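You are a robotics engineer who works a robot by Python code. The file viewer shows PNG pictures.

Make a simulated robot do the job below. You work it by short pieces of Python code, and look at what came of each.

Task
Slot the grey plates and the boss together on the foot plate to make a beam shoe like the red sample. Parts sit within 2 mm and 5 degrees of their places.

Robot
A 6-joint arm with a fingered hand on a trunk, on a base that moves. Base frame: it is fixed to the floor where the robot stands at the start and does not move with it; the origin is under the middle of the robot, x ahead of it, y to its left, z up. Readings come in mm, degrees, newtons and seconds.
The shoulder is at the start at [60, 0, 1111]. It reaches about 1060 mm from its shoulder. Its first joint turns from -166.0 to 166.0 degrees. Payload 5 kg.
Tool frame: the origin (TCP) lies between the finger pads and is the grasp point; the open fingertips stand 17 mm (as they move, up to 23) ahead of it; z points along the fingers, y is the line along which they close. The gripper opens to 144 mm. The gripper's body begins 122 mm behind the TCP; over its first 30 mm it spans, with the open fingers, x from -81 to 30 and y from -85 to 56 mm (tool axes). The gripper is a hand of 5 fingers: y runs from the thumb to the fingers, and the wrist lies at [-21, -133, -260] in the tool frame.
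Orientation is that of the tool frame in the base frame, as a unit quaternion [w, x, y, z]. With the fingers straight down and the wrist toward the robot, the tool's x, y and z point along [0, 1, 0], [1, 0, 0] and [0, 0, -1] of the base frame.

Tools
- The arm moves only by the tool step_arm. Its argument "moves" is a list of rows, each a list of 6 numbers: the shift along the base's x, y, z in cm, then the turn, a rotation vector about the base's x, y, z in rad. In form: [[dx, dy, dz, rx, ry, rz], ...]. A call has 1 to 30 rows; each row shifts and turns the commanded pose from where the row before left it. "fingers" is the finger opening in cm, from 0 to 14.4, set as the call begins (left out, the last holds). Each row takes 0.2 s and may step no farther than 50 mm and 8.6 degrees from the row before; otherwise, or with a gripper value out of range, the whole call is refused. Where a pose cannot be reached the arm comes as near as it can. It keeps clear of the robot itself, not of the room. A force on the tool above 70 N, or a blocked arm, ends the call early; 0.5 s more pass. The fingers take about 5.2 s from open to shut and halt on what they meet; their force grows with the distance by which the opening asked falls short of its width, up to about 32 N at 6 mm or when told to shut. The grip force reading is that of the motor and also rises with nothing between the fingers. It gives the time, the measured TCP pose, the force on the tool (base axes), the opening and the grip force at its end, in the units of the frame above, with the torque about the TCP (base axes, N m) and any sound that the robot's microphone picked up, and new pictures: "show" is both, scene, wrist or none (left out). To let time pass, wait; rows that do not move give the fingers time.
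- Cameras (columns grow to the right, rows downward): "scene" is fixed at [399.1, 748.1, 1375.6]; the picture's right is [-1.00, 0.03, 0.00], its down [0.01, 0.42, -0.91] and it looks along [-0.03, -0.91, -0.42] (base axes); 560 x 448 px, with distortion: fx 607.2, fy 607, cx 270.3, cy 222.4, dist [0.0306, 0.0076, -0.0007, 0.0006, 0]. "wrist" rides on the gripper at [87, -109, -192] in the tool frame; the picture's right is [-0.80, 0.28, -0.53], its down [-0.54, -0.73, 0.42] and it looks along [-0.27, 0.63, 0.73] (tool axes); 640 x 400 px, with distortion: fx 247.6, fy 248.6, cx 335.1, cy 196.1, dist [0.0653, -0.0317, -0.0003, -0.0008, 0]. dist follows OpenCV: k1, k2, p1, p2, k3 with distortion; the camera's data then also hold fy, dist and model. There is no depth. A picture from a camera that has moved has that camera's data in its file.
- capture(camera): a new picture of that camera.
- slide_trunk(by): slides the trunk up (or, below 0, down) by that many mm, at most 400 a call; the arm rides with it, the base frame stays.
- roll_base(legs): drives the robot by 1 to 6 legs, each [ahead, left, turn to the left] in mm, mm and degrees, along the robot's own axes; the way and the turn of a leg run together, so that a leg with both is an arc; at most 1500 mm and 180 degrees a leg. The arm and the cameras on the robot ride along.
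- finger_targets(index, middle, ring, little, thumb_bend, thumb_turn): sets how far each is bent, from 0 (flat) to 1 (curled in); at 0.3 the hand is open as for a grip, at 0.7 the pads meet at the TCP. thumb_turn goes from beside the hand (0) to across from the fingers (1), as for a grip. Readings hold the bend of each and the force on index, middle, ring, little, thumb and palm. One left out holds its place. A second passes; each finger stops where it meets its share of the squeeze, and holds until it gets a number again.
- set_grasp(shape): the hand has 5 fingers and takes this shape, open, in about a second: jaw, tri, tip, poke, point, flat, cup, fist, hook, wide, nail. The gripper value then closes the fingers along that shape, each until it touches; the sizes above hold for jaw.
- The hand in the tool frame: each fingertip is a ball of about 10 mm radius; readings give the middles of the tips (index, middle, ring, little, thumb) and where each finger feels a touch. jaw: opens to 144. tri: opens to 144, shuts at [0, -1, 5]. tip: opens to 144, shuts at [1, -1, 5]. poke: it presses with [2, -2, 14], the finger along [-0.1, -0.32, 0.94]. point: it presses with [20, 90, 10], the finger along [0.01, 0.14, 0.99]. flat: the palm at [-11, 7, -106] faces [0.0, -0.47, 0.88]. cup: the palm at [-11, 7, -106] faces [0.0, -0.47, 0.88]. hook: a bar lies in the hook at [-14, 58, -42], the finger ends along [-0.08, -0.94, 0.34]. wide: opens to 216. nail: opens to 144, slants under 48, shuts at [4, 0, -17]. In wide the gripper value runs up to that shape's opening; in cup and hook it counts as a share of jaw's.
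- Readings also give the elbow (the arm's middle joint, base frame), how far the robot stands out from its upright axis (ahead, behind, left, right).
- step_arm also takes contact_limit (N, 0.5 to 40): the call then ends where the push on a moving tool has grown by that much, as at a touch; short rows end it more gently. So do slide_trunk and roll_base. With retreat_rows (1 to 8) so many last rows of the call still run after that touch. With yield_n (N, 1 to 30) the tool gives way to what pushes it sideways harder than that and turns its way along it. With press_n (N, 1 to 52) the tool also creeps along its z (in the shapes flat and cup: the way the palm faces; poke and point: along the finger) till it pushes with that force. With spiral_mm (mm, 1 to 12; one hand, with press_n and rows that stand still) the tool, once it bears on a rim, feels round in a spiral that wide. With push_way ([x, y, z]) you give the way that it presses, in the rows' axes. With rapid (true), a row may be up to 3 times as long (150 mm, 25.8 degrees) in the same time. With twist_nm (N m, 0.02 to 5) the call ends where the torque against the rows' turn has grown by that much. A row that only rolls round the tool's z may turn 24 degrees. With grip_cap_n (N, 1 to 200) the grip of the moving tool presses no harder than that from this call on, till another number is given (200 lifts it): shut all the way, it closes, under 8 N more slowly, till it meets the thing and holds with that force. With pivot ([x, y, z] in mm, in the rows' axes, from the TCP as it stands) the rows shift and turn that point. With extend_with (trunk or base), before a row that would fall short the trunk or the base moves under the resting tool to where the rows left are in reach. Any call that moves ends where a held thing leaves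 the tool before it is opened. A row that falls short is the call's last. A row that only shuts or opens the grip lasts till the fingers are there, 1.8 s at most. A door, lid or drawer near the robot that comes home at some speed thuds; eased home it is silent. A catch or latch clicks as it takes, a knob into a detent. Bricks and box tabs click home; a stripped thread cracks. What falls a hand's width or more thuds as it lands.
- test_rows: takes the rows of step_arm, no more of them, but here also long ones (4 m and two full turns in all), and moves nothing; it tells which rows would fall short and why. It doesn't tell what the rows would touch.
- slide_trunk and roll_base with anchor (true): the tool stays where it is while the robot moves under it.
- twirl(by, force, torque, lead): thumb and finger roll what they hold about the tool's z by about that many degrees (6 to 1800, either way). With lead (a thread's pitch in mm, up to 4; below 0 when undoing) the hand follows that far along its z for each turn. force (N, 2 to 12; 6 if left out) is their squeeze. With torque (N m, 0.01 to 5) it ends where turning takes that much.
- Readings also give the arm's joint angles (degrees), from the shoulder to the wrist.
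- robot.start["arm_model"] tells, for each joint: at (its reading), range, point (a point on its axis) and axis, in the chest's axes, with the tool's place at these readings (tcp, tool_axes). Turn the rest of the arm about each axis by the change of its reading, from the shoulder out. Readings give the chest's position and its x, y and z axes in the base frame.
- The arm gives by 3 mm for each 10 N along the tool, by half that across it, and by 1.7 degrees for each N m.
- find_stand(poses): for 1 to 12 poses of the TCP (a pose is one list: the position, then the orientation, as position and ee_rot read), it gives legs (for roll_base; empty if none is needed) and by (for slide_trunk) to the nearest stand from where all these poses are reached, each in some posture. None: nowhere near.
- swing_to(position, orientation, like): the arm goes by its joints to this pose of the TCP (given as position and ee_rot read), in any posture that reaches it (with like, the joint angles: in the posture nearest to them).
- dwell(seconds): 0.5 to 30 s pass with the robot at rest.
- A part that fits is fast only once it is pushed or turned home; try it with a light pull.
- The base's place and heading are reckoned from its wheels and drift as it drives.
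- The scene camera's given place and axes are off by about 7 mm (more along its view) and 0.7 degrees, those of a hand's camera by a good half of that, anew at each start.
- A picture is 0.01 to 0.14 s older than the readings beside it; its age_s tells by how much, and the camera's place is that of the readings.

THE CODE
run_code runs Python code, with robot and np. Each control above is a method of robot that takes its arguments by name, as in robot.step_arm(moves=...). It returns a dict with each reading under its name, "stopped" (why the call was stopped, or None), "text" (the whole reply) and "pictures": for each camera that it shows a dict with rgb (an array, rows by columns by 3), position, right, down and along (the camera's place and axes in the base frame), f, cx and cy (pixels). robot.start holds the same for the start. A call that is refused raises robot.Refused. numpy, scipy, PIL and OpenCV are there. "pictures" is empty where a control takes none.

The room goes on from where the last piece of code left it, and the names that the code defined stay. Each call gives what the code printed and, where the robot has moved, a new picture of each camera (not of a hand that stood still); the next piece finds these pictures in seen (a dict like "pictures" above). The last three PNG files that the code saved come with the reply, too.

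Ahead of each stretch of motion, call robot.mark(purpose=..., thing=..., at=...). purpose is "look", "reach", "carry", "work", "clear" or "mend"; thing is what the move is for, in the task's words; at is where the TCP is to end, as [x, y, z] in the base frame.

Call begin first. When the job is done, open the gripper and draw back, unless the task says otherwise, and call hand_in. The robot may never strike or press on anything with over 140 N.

Request:
begin()

```text
The code runs in /workdir/runs/start0.
time_s: 0.0
position: [-88.7, -442.3, 1162.6]
ee_rot: [-0.001, 0.707, 0.707, 0.0]
wrist_force: [0.1, 0.4, -0.1]
ft_torque: [0.01, 0.04, 0.01]
opening: 143.9
grip_force: 0.1
shape: jaw
bend: [0.3, 0.3, 0.3, 0.3, 0.3, 0.97]
finger forces: [0.0, 0.0, 0.0, 0.0, 0.0, 0.1]
fingertips: [[9.4, 81.3, 5.3], [-15.8, 82.3, 5.8], [-38.8, 82.9, 0.3], [-60.7, 79.7, -26.3], [0.2, -82.8, 3.6]]
joint angles: [121.2, 15.0, 0.0, 83.0, -103.5, -126.6, 104.5]
elbow: [-7.6, -112.1, 1445.4]
trunk travel left (down, up): [-520.0, 70.0]
robot x, y, heading: [0.1, -0.5, -0.0]
stands out: [319.0, 319.0, 319.0, 531.0]
chest position: [-1.2, -1.5, 1111.5]
chest axes: [[1.0, 0.0, 0.001], [0.0, 1.0, 0.0009], [-0.001, -0.0009, 1.0]]
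at 0 s; pictures: scene, wrist
```

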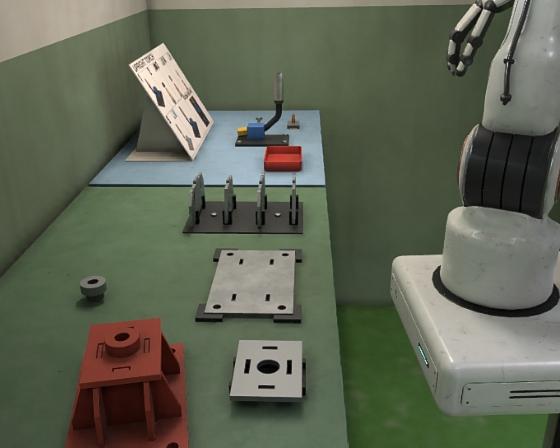

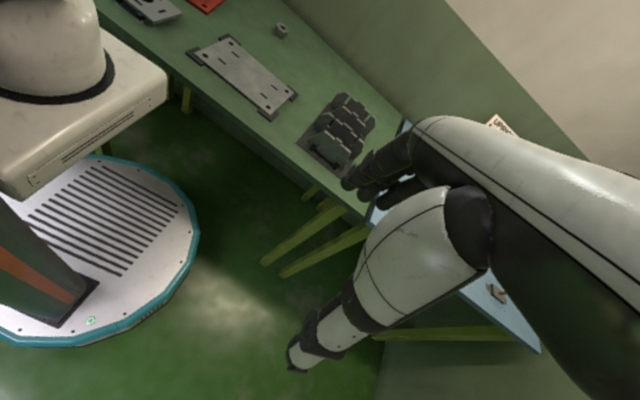

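```python
import cv2, json, os
from PIL import Image
print(robot.start.keys())
for k,v in robot.start['pictures'].items():
    print(k,{a:(b if a!='rgb' else b.shape) for a,b in v.items()})
print(robot.start['arm_model'])
def crop(p,box,s,name):
    im=p['rgb'] if isinstance(p,dict) else p
    x0,y0,x1,y1=box
    c=cv2.resize(im[y0:y1,x0:x1],None,fx=s,fy=s,interpolation=cv2.INTER_CUBIC)
    Image.fromarray(c.astype(np.uint8)).save(name)
S0=robot.start['pictures']['scene'];W0=robot.start['pictures']['wrist']
crop(S0,(50,300,210,448),6,'a.png')
crop(S0,(170,160,330,330),6,'b.png')
crop(W0,(100,0,400,190),4,'c.png')
```

```text
dict_keys(['stopped', 'text', 'time_s', 'position', 'ee_rot', 'wrist_force', 'ft_torque', 'opening', 'grip_force', 'shape', 'bend', 'finger forces', 'fingertips', 'joint angles', 'elbow', 'trunk travel left (down, up)', 'robot x, y, heading', 'stands out', 'chest position', 'chest axes', 'pictures', 'arm_model'])
scene {'position': array([ 399.1,  748.1, 1375.6]), 'right': array([-0.9995,  0.0329,  0.    ]), 'down': array([ 0.0137,  0.4174, -0.9086]), 'along': array([-0.0299, -0.9081, -0.4177]), 'f': 607.2, 'cx': 270.3, 'cy': 222.4, 'fy': 607.0, 'dist': array([ 0.0306,  0.0076, -0.0007,  0.0006,  0.    ]), 'model': 'radial', 'age_s': 0.023, 'rgb': (448, 560, 3)}
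wrist {'position': array([-195.3, -355.5, 1355.4]), 'right': array([ 0.2844, -0.7961,  0.5341]), 'down': array([-0.7261, -0.5426, -0.4223]), 'along': array([ 0.6261, -0.2677, -0.7324]), 'f': 247.6, 'cx': 335.1, 'cy': 196.1, 'fy': 248.6, 'dist': array([ 0.0653, -0.0317, -0.0003, -0.0008,  0.    ]), 'model': 'radial', 'age_s': 0.014, 'rgb': (400, 640, 3)}
{'at': [121.23, 15.01, 0.0, 82.99, -103.55, -126.62, 104.54], 'range': [[-164.0, 164.0], [-84.0, 118.0], [0.0, 0.0], [2.0, 147.0], [-164.0, 164.0], [-164.0, 164.0], [-172.0, 172.0]], 'point': [[61.0, 0.8, -171.5], [61.1, 0.9, 0.2], [47.0, -22.5, 102.7], [-5.6, -109.4, 331.9], [-75.8, -225.3, 352.5], [-219.1, -461.5, 314.0], [-177.1, -461.6, 258.0]], 'axis': [[-0.001, -0.0009, -1.0], [0.8551, -0.5185, -0.0004], [0.0, 0.0, 0.0], [0.8551, -0.5185, -0.0004], [-0.5136, -0.8469, -0.138], [-0.3704, -0.2189, -0.9027], [0.5999, -0.0006, -0.8]], 'slides': [False, False, False, False, False, False, False], 'tcp': [-86.4, -440.5, 53.4], 'tool_axes': [[-0.0007, 1.0, -0.0013], [1.0, 0.0007, -0.0023], [-0.0023, -0.0013, -1.0]]}
at 0 s; pictures: a.png, b.png, c.png
```

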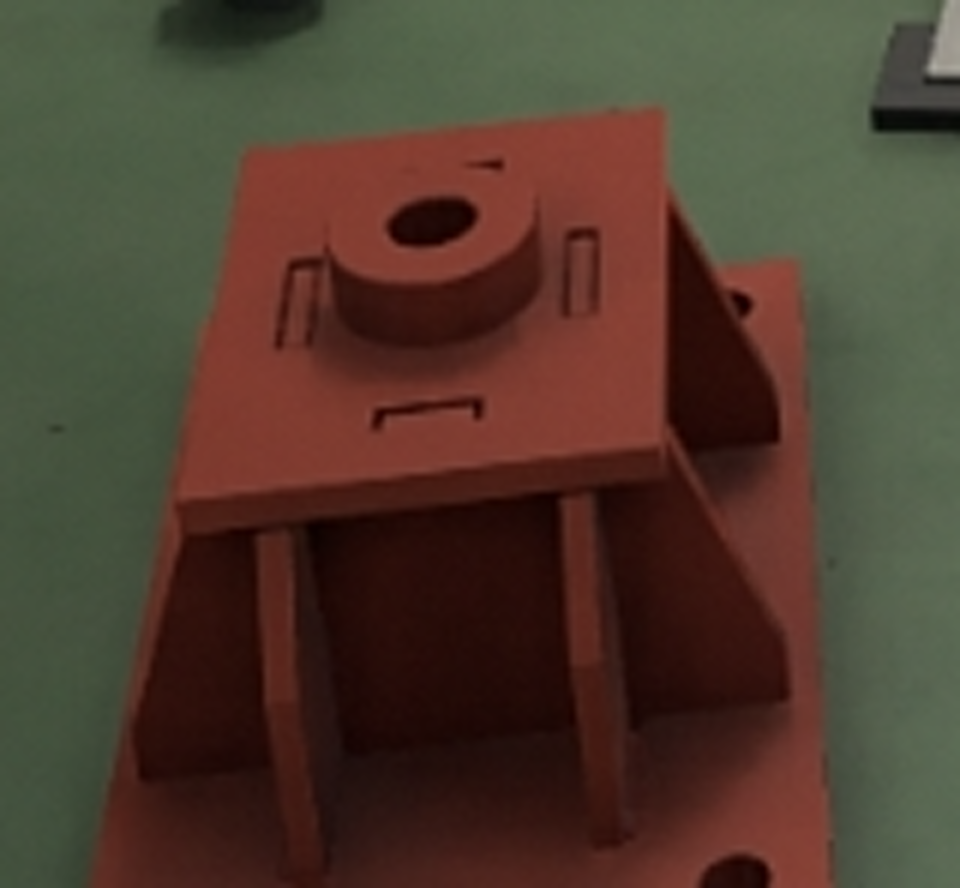

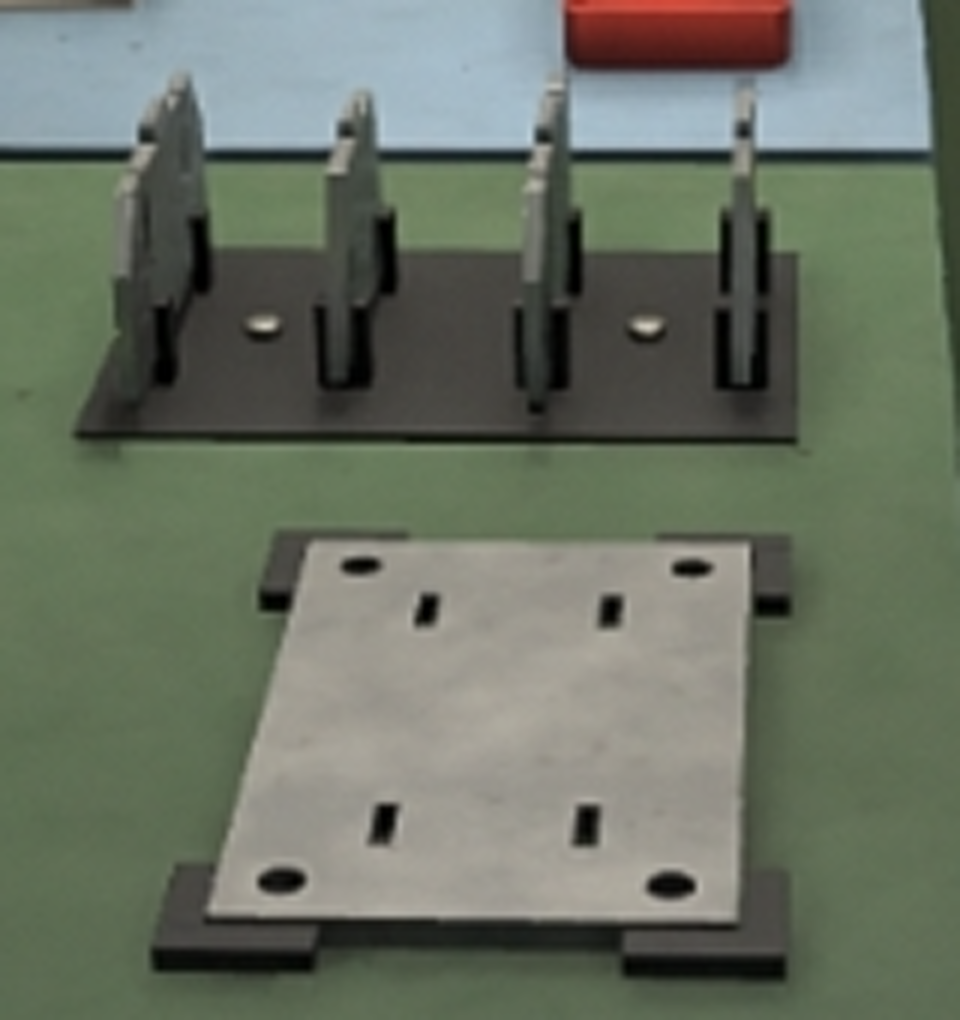

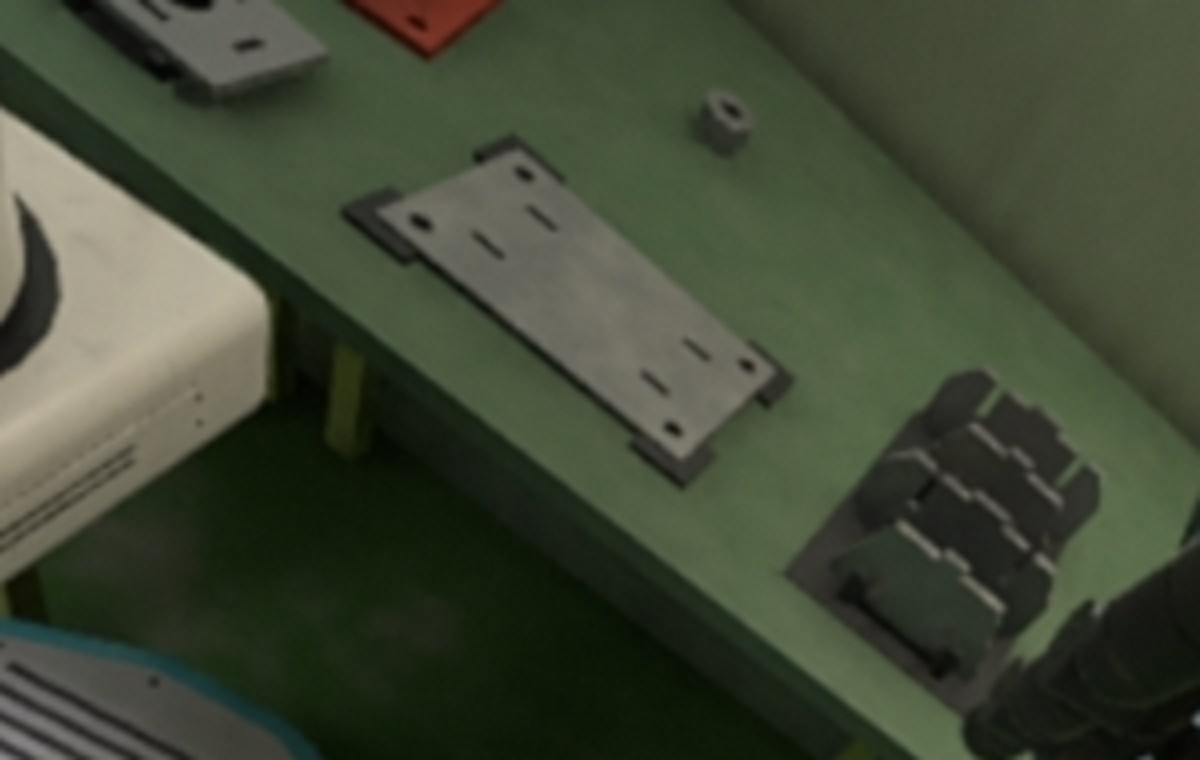

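```python
from scipy.spatial.transform import Rotation as Rot
from scipy.optimize import least_squares
def cap(cam,n=12):
    ims=[];
    for i in range(n):
        r=robot.capture(camera=cam); p=r['pictures'][cam]; ims.append(p['rgb'].astype(np.float32))
    p=dict(p); p['rgbf']=np.mean(ims,0); p['rgb']=np.clip(p['rgbf']+0.5,0,255).astype(np.uint8); p['r']=r
    p['sd']=np.std(ims,0).mean()
    return p
S0=cap('scene',16);W0=cap('wrist',16)
print(S0['sd'],W0['sd'],S0['r']['text'])
def K(p): return np.array([[p['f'],0,p['cx']],[0,p['fy'],p['cy']],[0,0,1.]])
def Rc(p):
    R=np.array([p['right'],p['down'],p['along']],float)
    U,_,Vt=np.linalg.svd(R); return U@Vt
def proj(p,X):
    X=np.atleast_2d(np.array(X,float)); Xc=(X-p['position'])@Rc(p).T
    x=Xc[:,0]/Xc[:,2];y=Xc[:,1]/Xc[:,2];k1,k2,p1,p2,k3=p['dist'];r2=x*x+y*y
    d=1+k1*r2+k2*r2*r2+k3*r2**3
    xd=x*d+2*p1*x*y+p2*(r2+2*x*x); yd=y*d+p1*(r2+2*y*y)+2*p2*x*y
    return np.c_[xd*p['f']+p['cx'],yd*p['fy']+p['cy']]
def ray(p,uv):
    uv=np.array(uv,float).reshape(-1,1,2)
    n=cv2.undistortPointsIter(uv,K(p),np.array(p['dist']),None,None,(cv2.TERM_CRITERIA_COUNT|cv2.TERM_CRITERIA_EPS,50,1e-9)).reshape(-1,2)
    d=np.c_[n,np.ones(len(n))]@Rc(p); return d/np.linalg.norm(d,axis=1)[:,None]
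def onplane(p,uv,val,ax=2):
    d=ray(p,uv); t=(val-p['position'][ax])/d[:,ax]; return p['position']+d*t[:,None]
def tri(obs):
    A=np.zeros((3,3));b=np.zeros(3)
    for p,uv in obs:
        d=ray(p,uv)[0];M=np.eye(3)-np.outer(d,d);A+=M;b+=M@p['position']
    X=np.linalg.solve(A,b)
    return X,[np.round(proj(p,X)[0]-uv,1) for p,uv in obs]
np.set_printoptions(precision=2,suppress=True,linewidth=160)
def c2p(box,s,xy): return ((xy[0]+0.5)/s-0.5+box[0],(xy[1]+0.5)/s-0.5+box[1])
sb=lambda x,y:c2p((170,160),6,(x,y)); wc=lambda x,y:c2p((100,0),4,(x,y))
for n,a,b in [('h1',sb(361,566),wc(747,365)),('h2',sb(691,568),wc(673,429)),('h3',sb(281,880),wc(524,174)),('h4',sb(670,885),wc(420,222)),
  ('s1',sb(427,610),wc(697,350)),('s2',sb(610,611),wc(655,383)),('s3',sb(384,824),wc(541,217)),('s4',sb(586,825),wc(488,244)),('boss',(93,281),wc(731,108))]:
    print(n,*tri([(S0,a),(W0,b)]))
def crop(p,box,s,name,g=1.0):
    im=(p.get('rgbf',p['rgb']) if isinstance(p,dict) else p).astype(np.float32)
    x0,y0,x1,y1=box
    c=cv2.resize(im[y0:y1,x0:x1],None,fx=s,fy=s,interpolation=cv2.INTER_CUBIC)
    c=255*(np.clip(c,0,255)/255)**g
    c=np.ascontiguousarray(c.astype(np.uint8))
    if name: Image.fromarray(c).save(name)
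    return c
crop(S0,(210,325,330,420),9,'a.png',0.7)
crop(S0,(175,165,315,245),9,'b.png',0.7)
crop(W0,(285,80,390,185),10,'c.png',0.6)
```

```text
0.7723357 2.8527482 taken
h1 [ 448.83 -266.74  855.5 ] [array([-3.8, -5. ]), array([-3.3,  2.3])]
h2 [ 345.95 -257.79  855.82] [array([-3.7, -4.2]), array([-3.3,  2. ])]
h3 [464.   -81.   856.65] [array([-4. , -4.6]), array([-2.9,  1.9])]
h4 [360.87 -71.69 857.19] [array([-3.9, -3.7]), array([-3.1,  1.5])]
s1 [ 427.67 -235.33  855.59] [array([-3.8, -4.7]), array([-3.2,  2.2])]
s2 [ 372.04 -230.42  856.01] [array([-3.8, -4.3]), array([-3.2,  2. ])]
s3 [ 437.6  -108.57  856.68] [array([-4. , -4.6]), array([-3.1,  1.9])]
s4 [ 382.39 -103.57  857.21] [array([-3.9, -4. ]), array([-3.1,  1.7])]
boss [ 669.37 -137.21  878.47] [array([-4.2, -6.6]), array([-3. ,  2.7])]
at 0 s; pictures: a.png, b.png, c.png
```

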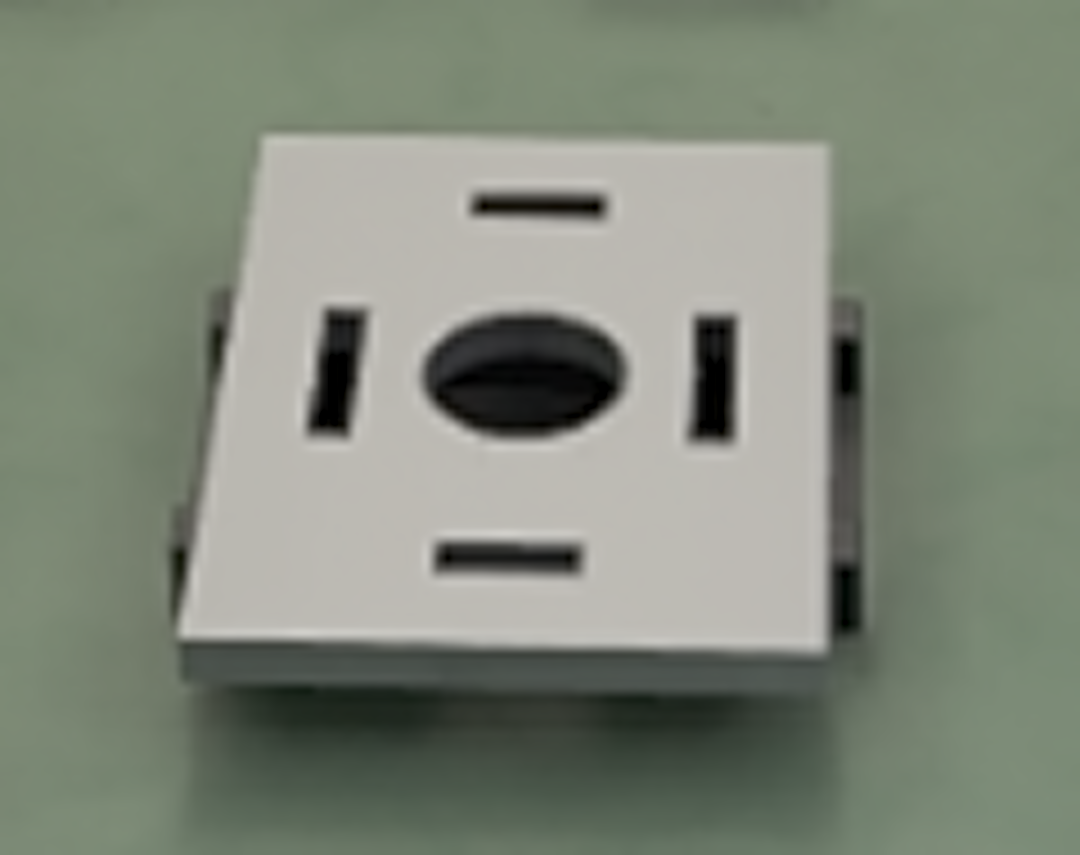

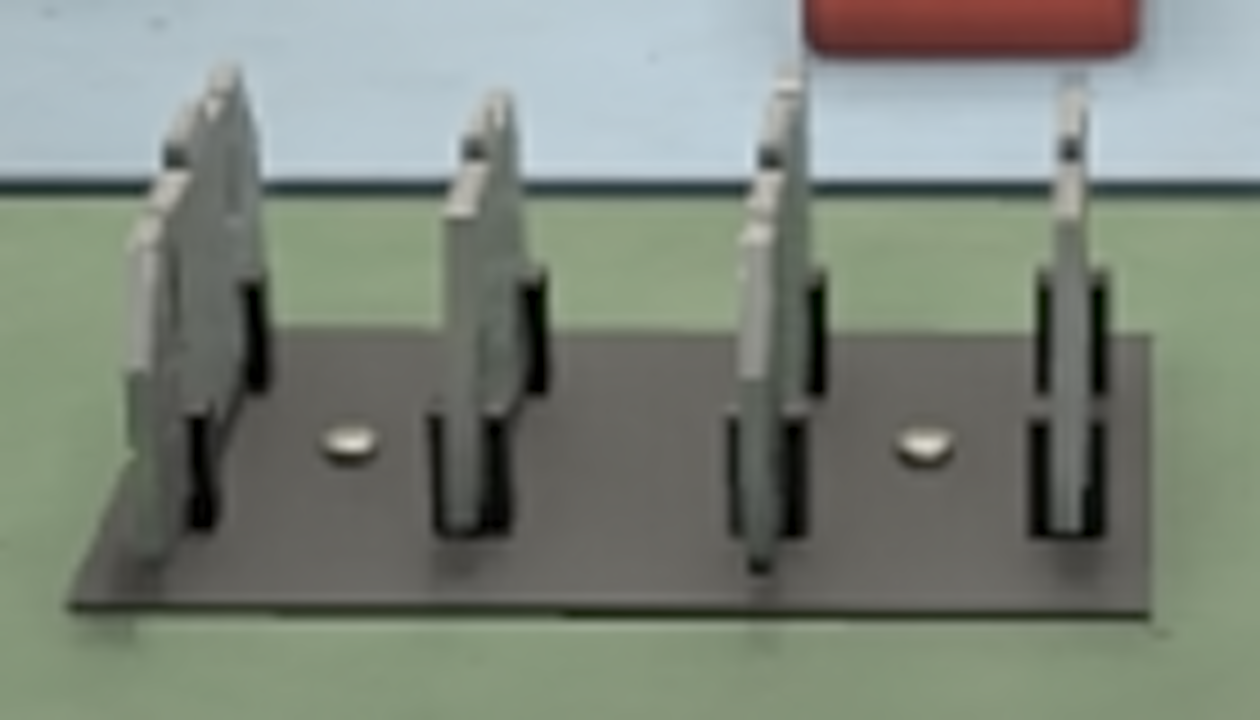

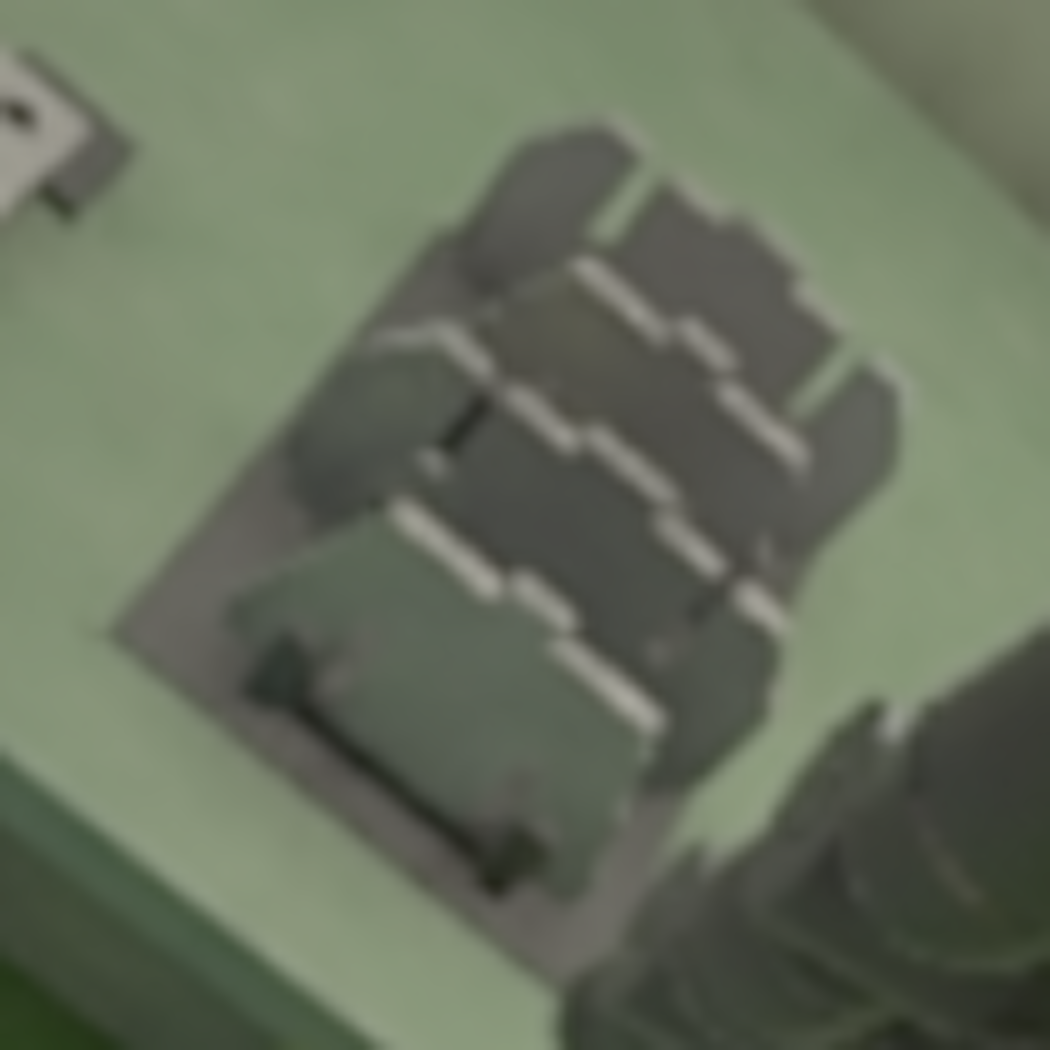

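```python
rb=lambda x,y:c2p((175,165),9,(x,y)); rw=lambda x,y:c2p((285,80),10,(x,y))
for n,a,b in [('c1 tab',rb(1072,125),rw(545,600)),('w1 tab',rb(775,122),rw(630,465)),('c2 tab',rb(478,122),rw(708,345)),('w2 tab',rb(183,122),rw(768,243)),
  ('rack corner',rb(1150,608),rw(112,632)),('cap c',c2p((210,325),9,(829,145)),wc(215,90)),('cap d',c2p((210,325),9,(263,135)),wc(327,52))]:
    print(n,*tri([(S0,a),(W0,b)]))
cb=lambda x,y:c2p((210,325),9,(x,y))
print(onplane(S0,[cb(263,135),cb(829,145),cb(828,653),cb(180,638),cb(524,375)],880))
def q2R(q): return Rot.from_quat([q[1],q[2],q[3],q[0]])
def R2q(R):
    q=R.as_quat(); return [q[3],q[0],q[1],q[2]]
Rdown=Rot.from_matrix(np.array([[0,1,0],[1,0,0],[0,0,-1.]]).T)
def Ryaw(a): return Rot.from_euler('z',a,degrees=True)*Rdown
last=robot.start
def rowto(p0,R0,p1,R1): return list((np.array(p1)-p0)/10)+list((R1*R0.inv()).as_rotvec())
def test(wps):
    p=np.array(last['position']);R=q2R(last['ee_rot']);rows=[]
    for p1,R1 in wps:
        rows.append([float(v) for v in rowto(p,R,p1,R1)]);p=np.array(p1,float);R=R1
    print(robot.test_rows(moves=rows)['text'])
test([([520,-470,1020],Ryaw(-5)),([520,-470,905],Ryaw(-5)),([430,-170,1000],Ryaw(-5)),([430,-170,905],Ryaw(-5)),([375,-170,905],Ryaw(-5)),([320,-450,905],Ryaw(-5))])
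test([([320,-450,1020],Ryaw(-5)),([405,-130,1000],Ryaw(85)),([405,-130,905],Ryaw(85)),([405,-210,905],Ryaw(85))])
test([([320,-450,1020],Ryaw(-5)),([405,-130,1000],Ryaw(-95)),([405,-130,905],Ryaw(-95)),([405,-210,905],Ryaw(-95))])
test([([320,-450,1020],Ryaw(-5)),([405,-130,1000],Ryaw(85)),([385,120,1000],Ryaw(85)),([385,120,875],Ryaw(85)),([670,-137,875],Ryaw(85))])
test([([320,-450,1020],Ryaw(-5)),([405,-130,1000],Ryaw(-95)),([385,120,1000],Ryaw(-95)),([385,120,875],Ryaw(-95)),([670,-137,875],Ryaw(-95))])
crop(S0,(420,0,560,120),7,'a.png',0.7)
crop(W0,(260,90,560,390),3,'b.png',0.6)
```

```text
c1 tab [ 317.29 -454.16  935.37] [array([-3.3, -5. ]), array([-4. ,  2.8])]
w1 tab [ 386.36 -459.86  935.57] [array([-3.2, -5.3]), array([-3.8,  2.8])]
c2 tab [ 456.14 -466.09  935.33] [array([-3.2, -5.8]), array([-3.9,  2.9])]
w2 tab [ 525.17 -471.32  933.92] [array([-2.9, -5.7]), array([-3.6,  2.8])]
rack corner [ 304.19 -369.21  848.13] [array([-3.5, -4. ]), array([-3.3,  2.1])]
cap c [336.47  36.23 868.06] [array([-3.7, -3.1]), array([-2.9,  1.1])]
cap d [425.15  30.62 868.7 ] [array([-3.4, -3.5]), array([-2.5,  1.3])]
[[419.67  54.89 880.  ]
 [333.43  60.26 880.  ]
 [342.7  173.71 880.  ]
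 [429.13 167.94 880.  ]
 [381.5  114.02 880.  ]]
would fall short: row 5, 6 (row 5: joint 3 at its end (1 is at the shoulder); short by 47.0 mm and 0.0 degrees; another posture of the arm reaches the last pose; with extend_with the robot looks for a place from which the rows are in reach)
fingertips at the last pose, as now bent (base frame): [[403.0, -447.0, 901.0], [401.0, -472.0, 900.0], [400.0, -495.0, 906.0], [396.0, -517.0, 932.0], [238.0, -442.0, 903.0]]
every row is in reach
fingertips at the last pose, as now bent (base frame): [[404.0, -128.0, 901.0], [429.0, -129.0, 900.0], [452.0, -130.0, 906.0], [474.0, -135.0, 932.0], [399.0, -292.0, 903.0]]
would fall short: row 2, 3, 4 (row 2: joint 4, 6 at its end (1 is at the shoulder); short by 185.0 mm and 50.0 degrees; another posture of the arm reaches the last pose; with extend_with the robot looks for a place from which the rows are in reach)
fingertips at the last pose, as now bent (base frame): [[408.0, -291.0, 901.0], [383.0, -289.0, 900.0], [360.0, -288.0, 906.0], [338.0, -284.0, 932.0], [413.0, -126.0, 903.0]]
every row is in reach
fingertips at the last pose, as now bent (base frame): [[669.0, -55.0, 871.0], [694.0, -56.0, 870.0], [717.0, -57.0, 876.0], [739.0, -62.0, 902.0], [664.0, -219.0, 873.0]]
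would fall short: row 2, 3, 4, 5 (row 2: joint 4, 6 at its end (1 is at the shoulder); short by 185.0 mm and 50.0 degrees; another posture of the arm reaches the last pose; with extend_with the robot looks for a place from which the rows are in reach)
fingertips at the last pose, as now bent (base frame): [[673.0, -218.0, 871.0], [648.0, -216.0, 870.0], [625.0, -215.0, 876.0], [603.0, -211.0, 902.0], [678.0, -53.0, 873.0]]
at 0 s; pictures: scene, wrist, a.png, b.png
```

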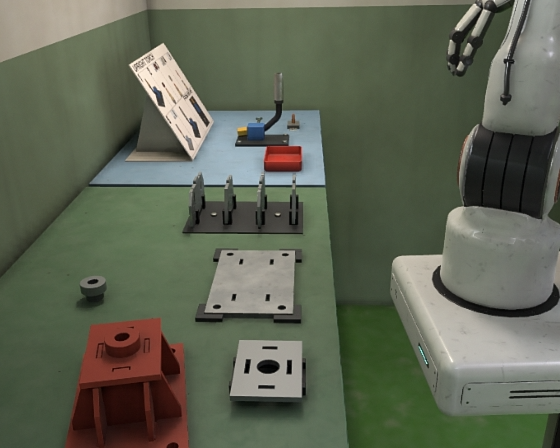

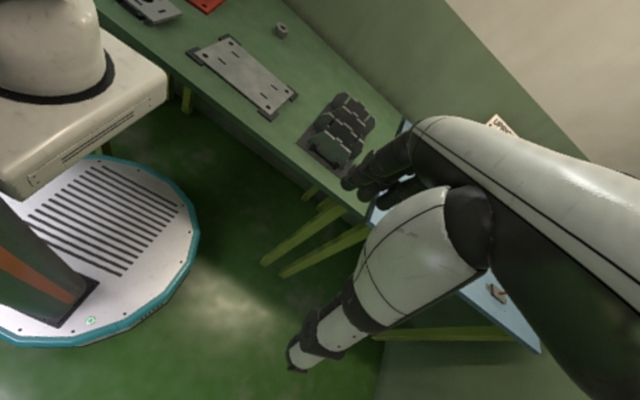

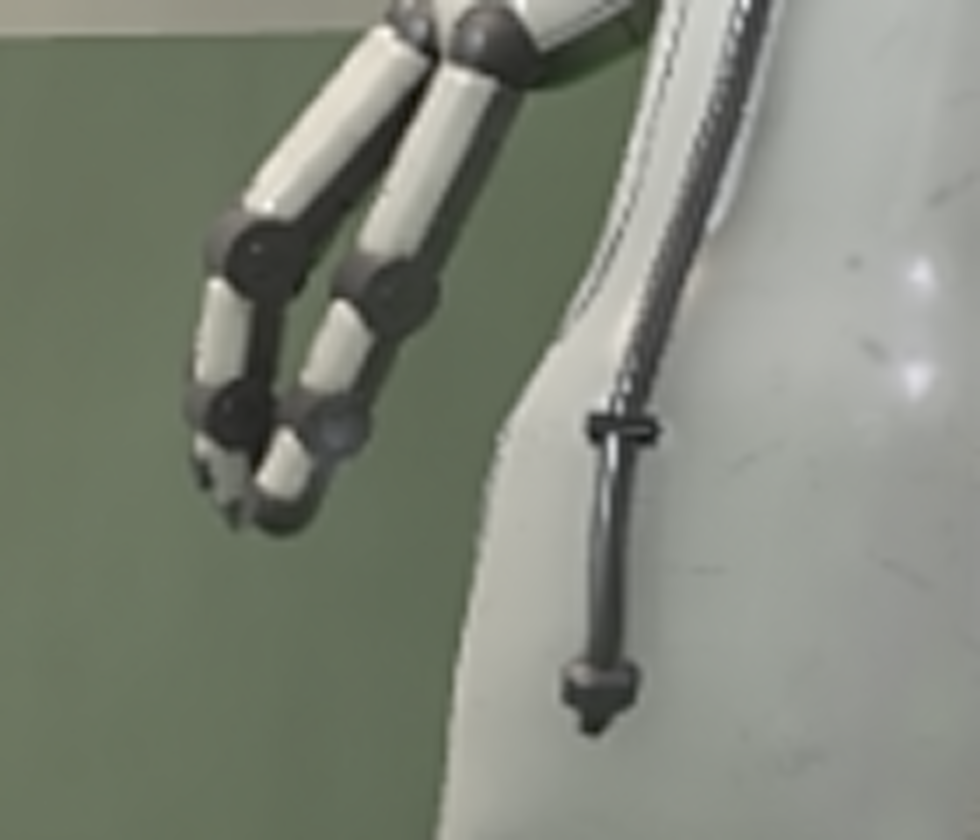

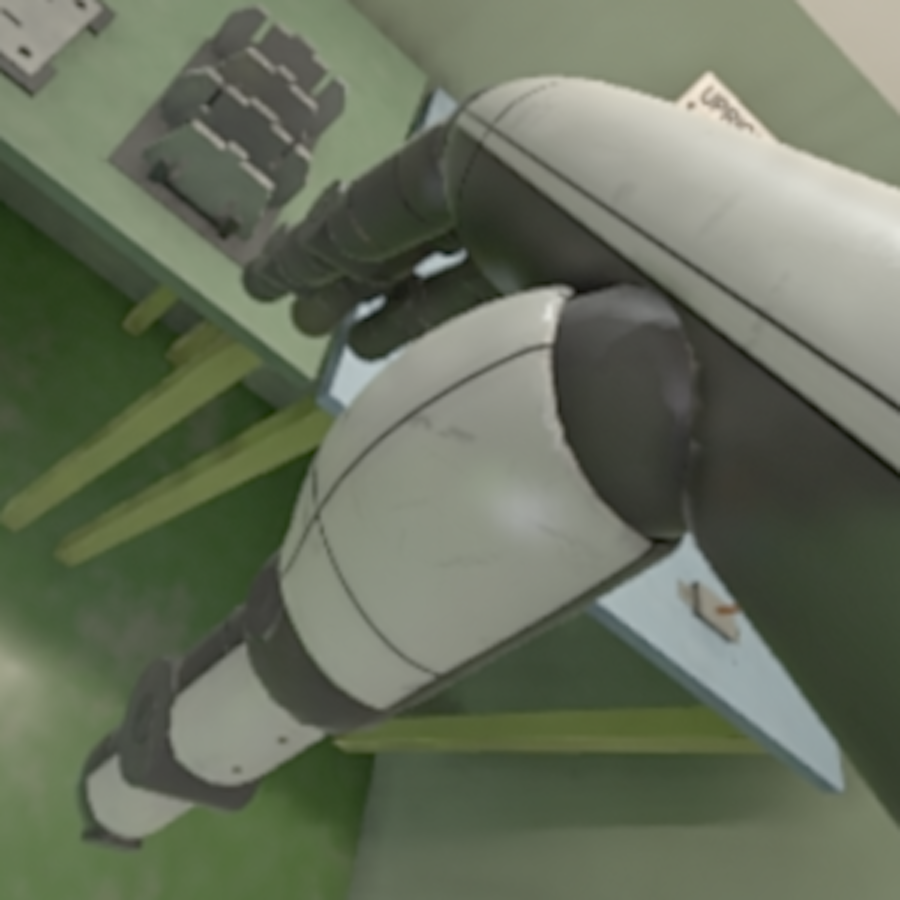

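```python
AM=robot.start['arm_model']
q0=np.array(AM['at']);PT=np.array(AM['point']);AX=np.array(AM['axis']);RG=np.array(AM['range'])
def fk(q,allp=False):
    p=np.array(AM['tcp'],float);R=np.array(AM['tool_axes']).T;pts=[]
    for i in range(6,-1,-1):
        if i==2: continue
        Ri=Rot.from_rotvec(AX[i]/np.linalg.norm(AX[i])*np.radians(q[i]-q0[i])).as_matrix()
        p=Ri@(p-PT[i])+PT[i];R=Ri@R; pts=[PT[i]]+[Ri@(a-PT[i])+PT[i] for a in pts]
    return (p,R,pts) if allp else (p,R)
IDX=[0,1,3,4,5,6]
def ik(q,p1,R1):
    def f(x):
        qq=q.copy();qq[IDX]=x;p,R=fk(qq)
        return np.r_[p-p1,300*(Rot.from_matrix(R)*R1.inv()).as_rotvec()]
    s=least_squares(f,q[IDX],method='lm');qq=q.copy();qq[IDX]=s.x
    return qq,np.linalg.norm(s.fun),np.linalg.svd(s.jac)[1][-1]
def path(wps,chest,q=None):
    q=q0.copy() if q is None else np.array(q,float);p,R=fk(q);R=Rot.from_matrix(R)
    for p1,a in wps:
        R1=Ryaw(a);p1c=np.array(p1)-chest;rv=(R1*R.inv()).as_rotvec();ms=9;
        for t in np.linspace(0,1,9)[1:]:
            q,e,s=ik(q,p+(p1c-p)*t,Rot.from_rotvec(rv*t)*R);ms=min(ms,s)
        p=p1c;R=R1
        print(p1,a,q[IDX].round(0),round(e,1),round(s,2),round(ms,2),'LIM' if np.any((q<RG[:,0])|(q>RG[:,1])) else '')
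wps=[([300,-440,1100],-5),([525,-470,1020],-5),([525,-470,915],-5),([432,-172,1000],-5),([432,-172,915],-5),([386,-460,915],-5),([377,-167,1000],-5),([377,-167,915],-5),([317,-454,915],-5),([456,-466,1030],-5),([408,-130,1000],85),([402,-210,915],85),([380,100,870],85),([670,-137,870],85),([405,-170,950],85)]
for ch in [(-1,-1,1111),(-121,-1,1111),(-181,-1,1111),(-1,-1,911)]:
    print(ch);path(wps,np.array(ch))
```

```text
(-1, -1, 1111)
[300, -440, 1100] -5 [  77.    4.  106. -119.  -75.  113.] 0.0 2.12 1.76 
[525, -470, 1020] -5 [  55.   26.   88. -126.  -56.  122.] 0.0 1.66 1.66 
[525, -470, 915] -5 [  55.   33.   93. -120.  -45.  107.] 0.0 1.45 1.45 
[432, -172, 1000] -5 [  37.  -16.  141. -130.  -34.  124.] 0.0 1.06 1.06 
[432, -172, 915] -5 [  37.   -5.  146. -104.  -23.   90.] 0.0 0.74 0.74 
[386, -460, 915] -5 [  68.   23.  109. -114.  -49.   92.] 0.0 1.63 0.89 
[377, -167, 1000] -5 [  44.  -25.  147. -127.  -40.  121.] 0.0 1.15 1.15 LIM
[377, -167, 915] -5 [  44.  -13.  153. -105.  -28.   88.] 0.0 0.87 0.87 LIM
[317, -454, 915] -5 [  75.   20.  114. -113.  -53.   86.] 0.0 1.76 1.03 
[456, -466, 1030] -5 [  61.   20.   96. -123.  -58.  116.] 0.0 1.78 1.77 
[408, -130, 1000] 85 [  37.    7.  117. -120.  -95.   75.] 0.0 2.32 1.91 
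[402, -210, 915] 85 [  44.   21.  112. -125.  -89.   62.] 0.0 2.18 2.18 
[380, 100, 870] 85 [   6.    7.  141. -111.  -56.   60.] 0.0 1.93 1.93 
[670, -137, 870] 85 [  24.   51.   68. -117.  -91.   85.] 0.0 1.42 1.42 
[405, -170, 950] 85 [  41.   15.  115. -123.  -91.   67.] 0.0 2.26 1.59 
(-121, -1, 1111)
[300, -440, 1100] -5 [  63.   10.   98. -124.  -66.  122.] 0.0 1.93 1.8 
[525, -470, 1020] -5 [  47.   39.   68. -132.  -57.  137.] 0.0 1.4 1.4 
[525, -470, 915] -5 [  47.   45.   73. -129.  -46.  124.] 0.0 1.35 1.35 
[432, -172, 1000] -5 [  27.    1.  125. -139.  -27.  137.] 0.0 0.93 0.93 
[432, -172, 915] -5 [  27.    9.  128. -114.  -17.  105.] 0.0 0.56 0.56 
[386, -460, 915] -5 [  56.   31.   97. -119.  -45.  104.] 0.0 1.45 0.69 
[377, -167, 1000] -5 [  30.   -7.  133. -135.  -29.  132.] 0.0 0.94 0.94 
[377, -167, 915] -5 [  30.    3.  137. -107.  -19.   96.] 0.0 0.6 0.6 
[317, -454, 915] -5 [  62.   25.  105. -116.  -46.   96.] 0.0 1.53 0.74 
[456, -466, 1030] -5 [  51.   30.   80. -129.  -56.  129.] 0.0 1.58 1.54 
[408, -130, 1000] 85 [  29.   22.   97. -117.  -96.   83.] 0.0 1.97 1.67 
[402, -210, 915] 85 [  36.   34.   92. -120.  -93.   73.] 0.0 1.86 1.86 
[380, 100, 870] 85 [   4.   21.  120. -113.  -60.   69.] 0.0 1.98 1.95 
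[670, -137, 870] 85 [  20.   82.   12. -106. -115.  113.] 14.3 0.0 0.0 
[405, -170, 950] 85 [  34.  129.  -79.  -36. -180.  191.] 117.5 0.0 0.0 LIM
(-181, -1, 1111)
[300, -440, 1100] -5 [  58.   15.   92. -127.  -64.  128.] 0.0 1.82 1.82 
[525, -470, 1020] -5 [  43.   48.   53. -135.  -61.  146.] 0.0 1.11 1.11 
[525, -470, 915] -5 [  43.   53.   59. -133.  -49.  135.] 0.0 1.21 1.14 
[432, -172, 1000] -5 [  24.    9.  115. -144.  -27.  145.] 0.0 0.95 0.95 
[432, -172, 915] -5 [  24.   17.  119. -125.  -17.  119.] 0.0 0.56 0.56 
[386, -460, 915] -5 [  52.   36.   89. -123.  -44.  112.] 0.0 1.4 0.67 
[377, -167, 1000] -5 [  26.    1.  124. -140.  -27.  139.] 0.0 0.91 0.91 
[377, -167, 915] -5 [  26.   10.  128. -115.  -17.  107.] 0.0 0.55 0.55 
[317, -454, 915] -5 [  57.   29.   99. -118.  -44.  102.] 0.0 1.44 0.67 
[456, -466, 1030] -5 [  47.   37.   70. -132.  -57.  137.] 0.0 1.43 1.43 
[408, -130, 1000] 85 [  26.   30.   85. -115.  -98.   89.] 0.0 1.74 1.52 
[402, -210, 915] 85 [  33.   41.   80. -118.  -96.   79.] 0.0 1.63 1.63 
[380, 100, 870] 85 [   4.   28.  109. -115.  -63.   75.] 0.0 1.95 1.75 
[670, -137, 870] 85 [  19.   82.   12. -110. -107.  109.] 54.9 0.0 0.0 
[405, -170, 950] 85 [  30.   36.   84. -117.  -96.   83.] 0.0 1.71 0.0 
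(-1, -1, 911)
[300, -440, 1100] -5 [  77.    4.   78. -112. -104.  142.] 0.0 1.68 1.66 
[525, -470, 1020] -5 [  56.   23.   64. -126.  -83.  149.] 0.0 1.38 1.38 
[525, -470, 915] -5 [  55.   23.   79. -128.  -67.  135.] 0.0 1.65 1.43 
[432, -172, 1000] -5 [  38.  -25.  119. -139.  -66.  158.] 0.0 1.67 1.67 
[432, -172, 915] -5 [  37.  -24.  130. -139.  -52.  147.] 0.0 1.44 1.44 
[386, -460, 915] -5 [  68.   10.   96. -122.  -72.  122.] 0.0 1.94 1.57 
[377, -167, 1000] -5 [  44.  -33.  124. -134.  -72.  154.] 0.0 1.61 1.61 
[377, -167, 915] -5 [  44.  -32.  135. -135.  -59.  143.] 0.0 1.44 1.44 
[317, -454, 915] -5 [  75.    6.  101. -120.  -76.  116.] 0.0 2.06 1.6 
[456, -466, 1030] -5 [  61.   16.   73. -123.  -85.  143.] 0.0 1.57 1.57 
[408, -130, 1000] 85 [  37.   -1.   97. -101. -130.  107.] 0.0 1.78 1.65 
[402, -210, 915] 85 [  44.    8.   99. -110. -121.   90.] 0.0 1.88 1.8 
[380, 100, 870] 85 [   6.  -16.  130. -116.  -85.   99.] 0.0 2.47 2.04 
[670, -137, 870] 85 [  24.   42.   56. -106. -116.  109.] 0.0 1.12 1.12 
[405, -170, 950] 85 [  41.    3.  100. -107. -124.   97.] 0.0 1.88 1.31
at 0 s; pictures: none, as the robot has not moved
```

```python
VIEWS={'W0':W0}; W0['st']=robot.start
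def show(r,full=False):
    global last; last=r
    if full: print(r['text']); return
    R=q2R(r['ee_rot']); e=(R*Rdown.inv()).as_euler('xyz',degrees=True)
    print('t',r['time_s'],'pos',r['position'],'rpy',e.round(2),'F',r['wrist_force'],'T',r['ft_torque'],'open',r['opening'],'ff',r['finger forces'],'stop:',r['stopped'])
    for l in r['text'].split('\n'):
        if any(w in l.lower() for w in ['sound','heard','click','thud','mean']): print('   ',l)
CMD=[np.array(robot.start['position']),q2R(robot.start['ee_rot'])]
def sync(): CMD[0]=np.array(last['position'],float);CMD[1]=q2R(last['ee_rot'])
def mkrows(wps,v=35,w=7.0,ease=True):
    # polyline through the waypoints, smooth start and end
    P=[CMD[0]]+[np.array(a,float) for a,b in wps];RR=[CMD[1]]+[b for a,b in wps]
    L=[max(np.linalg.norm(P[i+1]-P[i])/v,np.degrees((RR[i+1]*RR[i].inv()).magnitude())/w,1e-6) for i in range(len(wps))]
    T=np.r_[0,np.cumsum(L)];n=max(1,int(np.ceil(T[-1])))
    wt=np.ones(n)
    if ease and n>=2: wt=np.r_[0.5,np.ones(n-1),0.5]
    s=np.cumsum(wt)/wt.sum()*T[-1];rows=[];p,R=CMD
    for t in s:
        i=min(np.searchsorted(T,t,side='left')-1,len(L)-1);f=min(1,(t-T[i])/L[i])
        p1=P[i]+(P[i+1]-P[i])*f;R1=Rot.from_rotvec((RR[i+1]*RR[i].inv()).as_rotvec()*f)*RR[i]
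        rows.append([float(x) for x in rowto(p,R,p1,R1)]);p,R=p1,R1
    return rows,p,R
def go(wps,v=35,w=7.0,still=0,full=False,**kw):
    rows,p,R=mkrows(wps,v,w);rows+=[[0.]*6]*still
    r=robot.step_arm(moves=rows,**kw);show(r,full)
    if r['stopped']: sync()
    else: CMD[0]=p;CMD[1]=R
    return r
def snap(name,n=12,scene=False):
    p=cap('wrist',n);p['st']=last;VIEWS[name]=p
    if scene: s=cap('scene',6);s['st']=last;VIEWS['S'+name]=s
    return p
robot.mark(purpose='reach',thing='far long grey plate in the rack',at=[525,-470,918])
r=robot.slide_trunk(by=-130);show(r);sync()
snap('W1')
r=robot.set_grasp(shape='tri');show(r,True)
go([([200,-440,1030],Ryaw(-5))],fingers=4.0,full=True)
p=snap('W2',scene=True);print(p['position'],p['right'],p['age_s'])
crop(p,(0,0,400,400),3,'a.png',0.7)
crop(VIEWS['SW2'],(260,0,460,200),5,'b.png',0.7)
```

```text
t 2.2 pos [-87.9, -441.4, 1034.4] rpy [0.16 0.   0.  ] F [-0.4, 0.1, 0.3] T [0.02, 0.0, -0.04] open 143.9 ff [0.1, 0.0, 0.1, 0.0, 0.1, 0.0] stop: None
time_s: 3.1
position: [-88.0, -441.4, 1034.2]
ee_rot: [0.0, 0.707, 0.707, 0.001]
wrist_force: [-0.4, -0.5, 0.9]
ft_torque: [-0.01, 0.02, 0.0]
opening: 142.3
grip_force: 0.0
shape: tri
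bend: [0.31, 0.3, 0.93, 0.94, 0.31, 0.97]
finger forces: [0.0, 0.0, 0.0, 0.0, 0.1, 0.1]
fingertips: [[11.6, 81.1, 4.3], [-13.3, 82.0, 6.7], [-36.4, -10.5, -74.4], [-52.1, -13.5, -81.9], [0.2, -82.8, 3.6]]
joint angles: [121.3, 15.1, 0.0, 83.0, -103.5, -126.6, 104.5]
elbow: [-8.6, -108.3, 1315.1]
trunk travel left (down, up): [-390.0, 200.0]
robot x, y, heading: [0.1, -0.5, -0.0]
stands out: [319.0, 319.0, 319.0, 531.0]
chest position: [-1.7, -0.6, 981.0]
chest axes: [[1.0, 0.0, 0.0011], [0.0, 1.0, 0.0009], [-0.0011, -0.0009, 1.0]]
time_s: 5.6
position: [199.5, -438.8, 1028.5]
ee_rot: [-0.002, 0.736, 0.676, -0.004]
wrist_force: [-0.1, 0.5, 0.0]
ft_torque: [-0.01, 0.05, 0.02]
opening: 39.7
grip_force: 0.1
shape: tri
bend: [0.59, 0.59, 0.95, 0.96, 0.59, 1.0]
finger forces: [0.0, 0.0, 0.1, 0.0, 0.0, 0.0]
fingertips: [[11.8, 29.2, 5.0], [-11.6, 31.1, 6.5], [-36.1, -9.4, -78.3], [-51.3, -10.8, -87.3], [-0.1, -30.9, 4.4]]
joint angles: [89.1, -0.3, 0.0, 102.1, -115.3, -91.9, 114.8]
elbow: [63.4, -37.9, 1335.7]
joints allow a turn about the tool's z of: [60.0, -80.0]
trunk travel left (down, up): [-390.0, 200.0]
robot x, y, heading: [0.1, -0.5, -0.0]
stands out: [319.0, 319.0, 319.0, 529.0]
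chest position: [-0.6, -0.7, 980.8]
chest axes: [[1.0, 0.0, 0.0003], [0.0, 1.0, 0.0007], [-0.0003, -0.0007, 1.0]]
[  99.7 -340.6 1221.6] [ 0.22 -0.82  0.53] 0.029
at 6 s; pictures: scene, wrist, a.png, b.png
```

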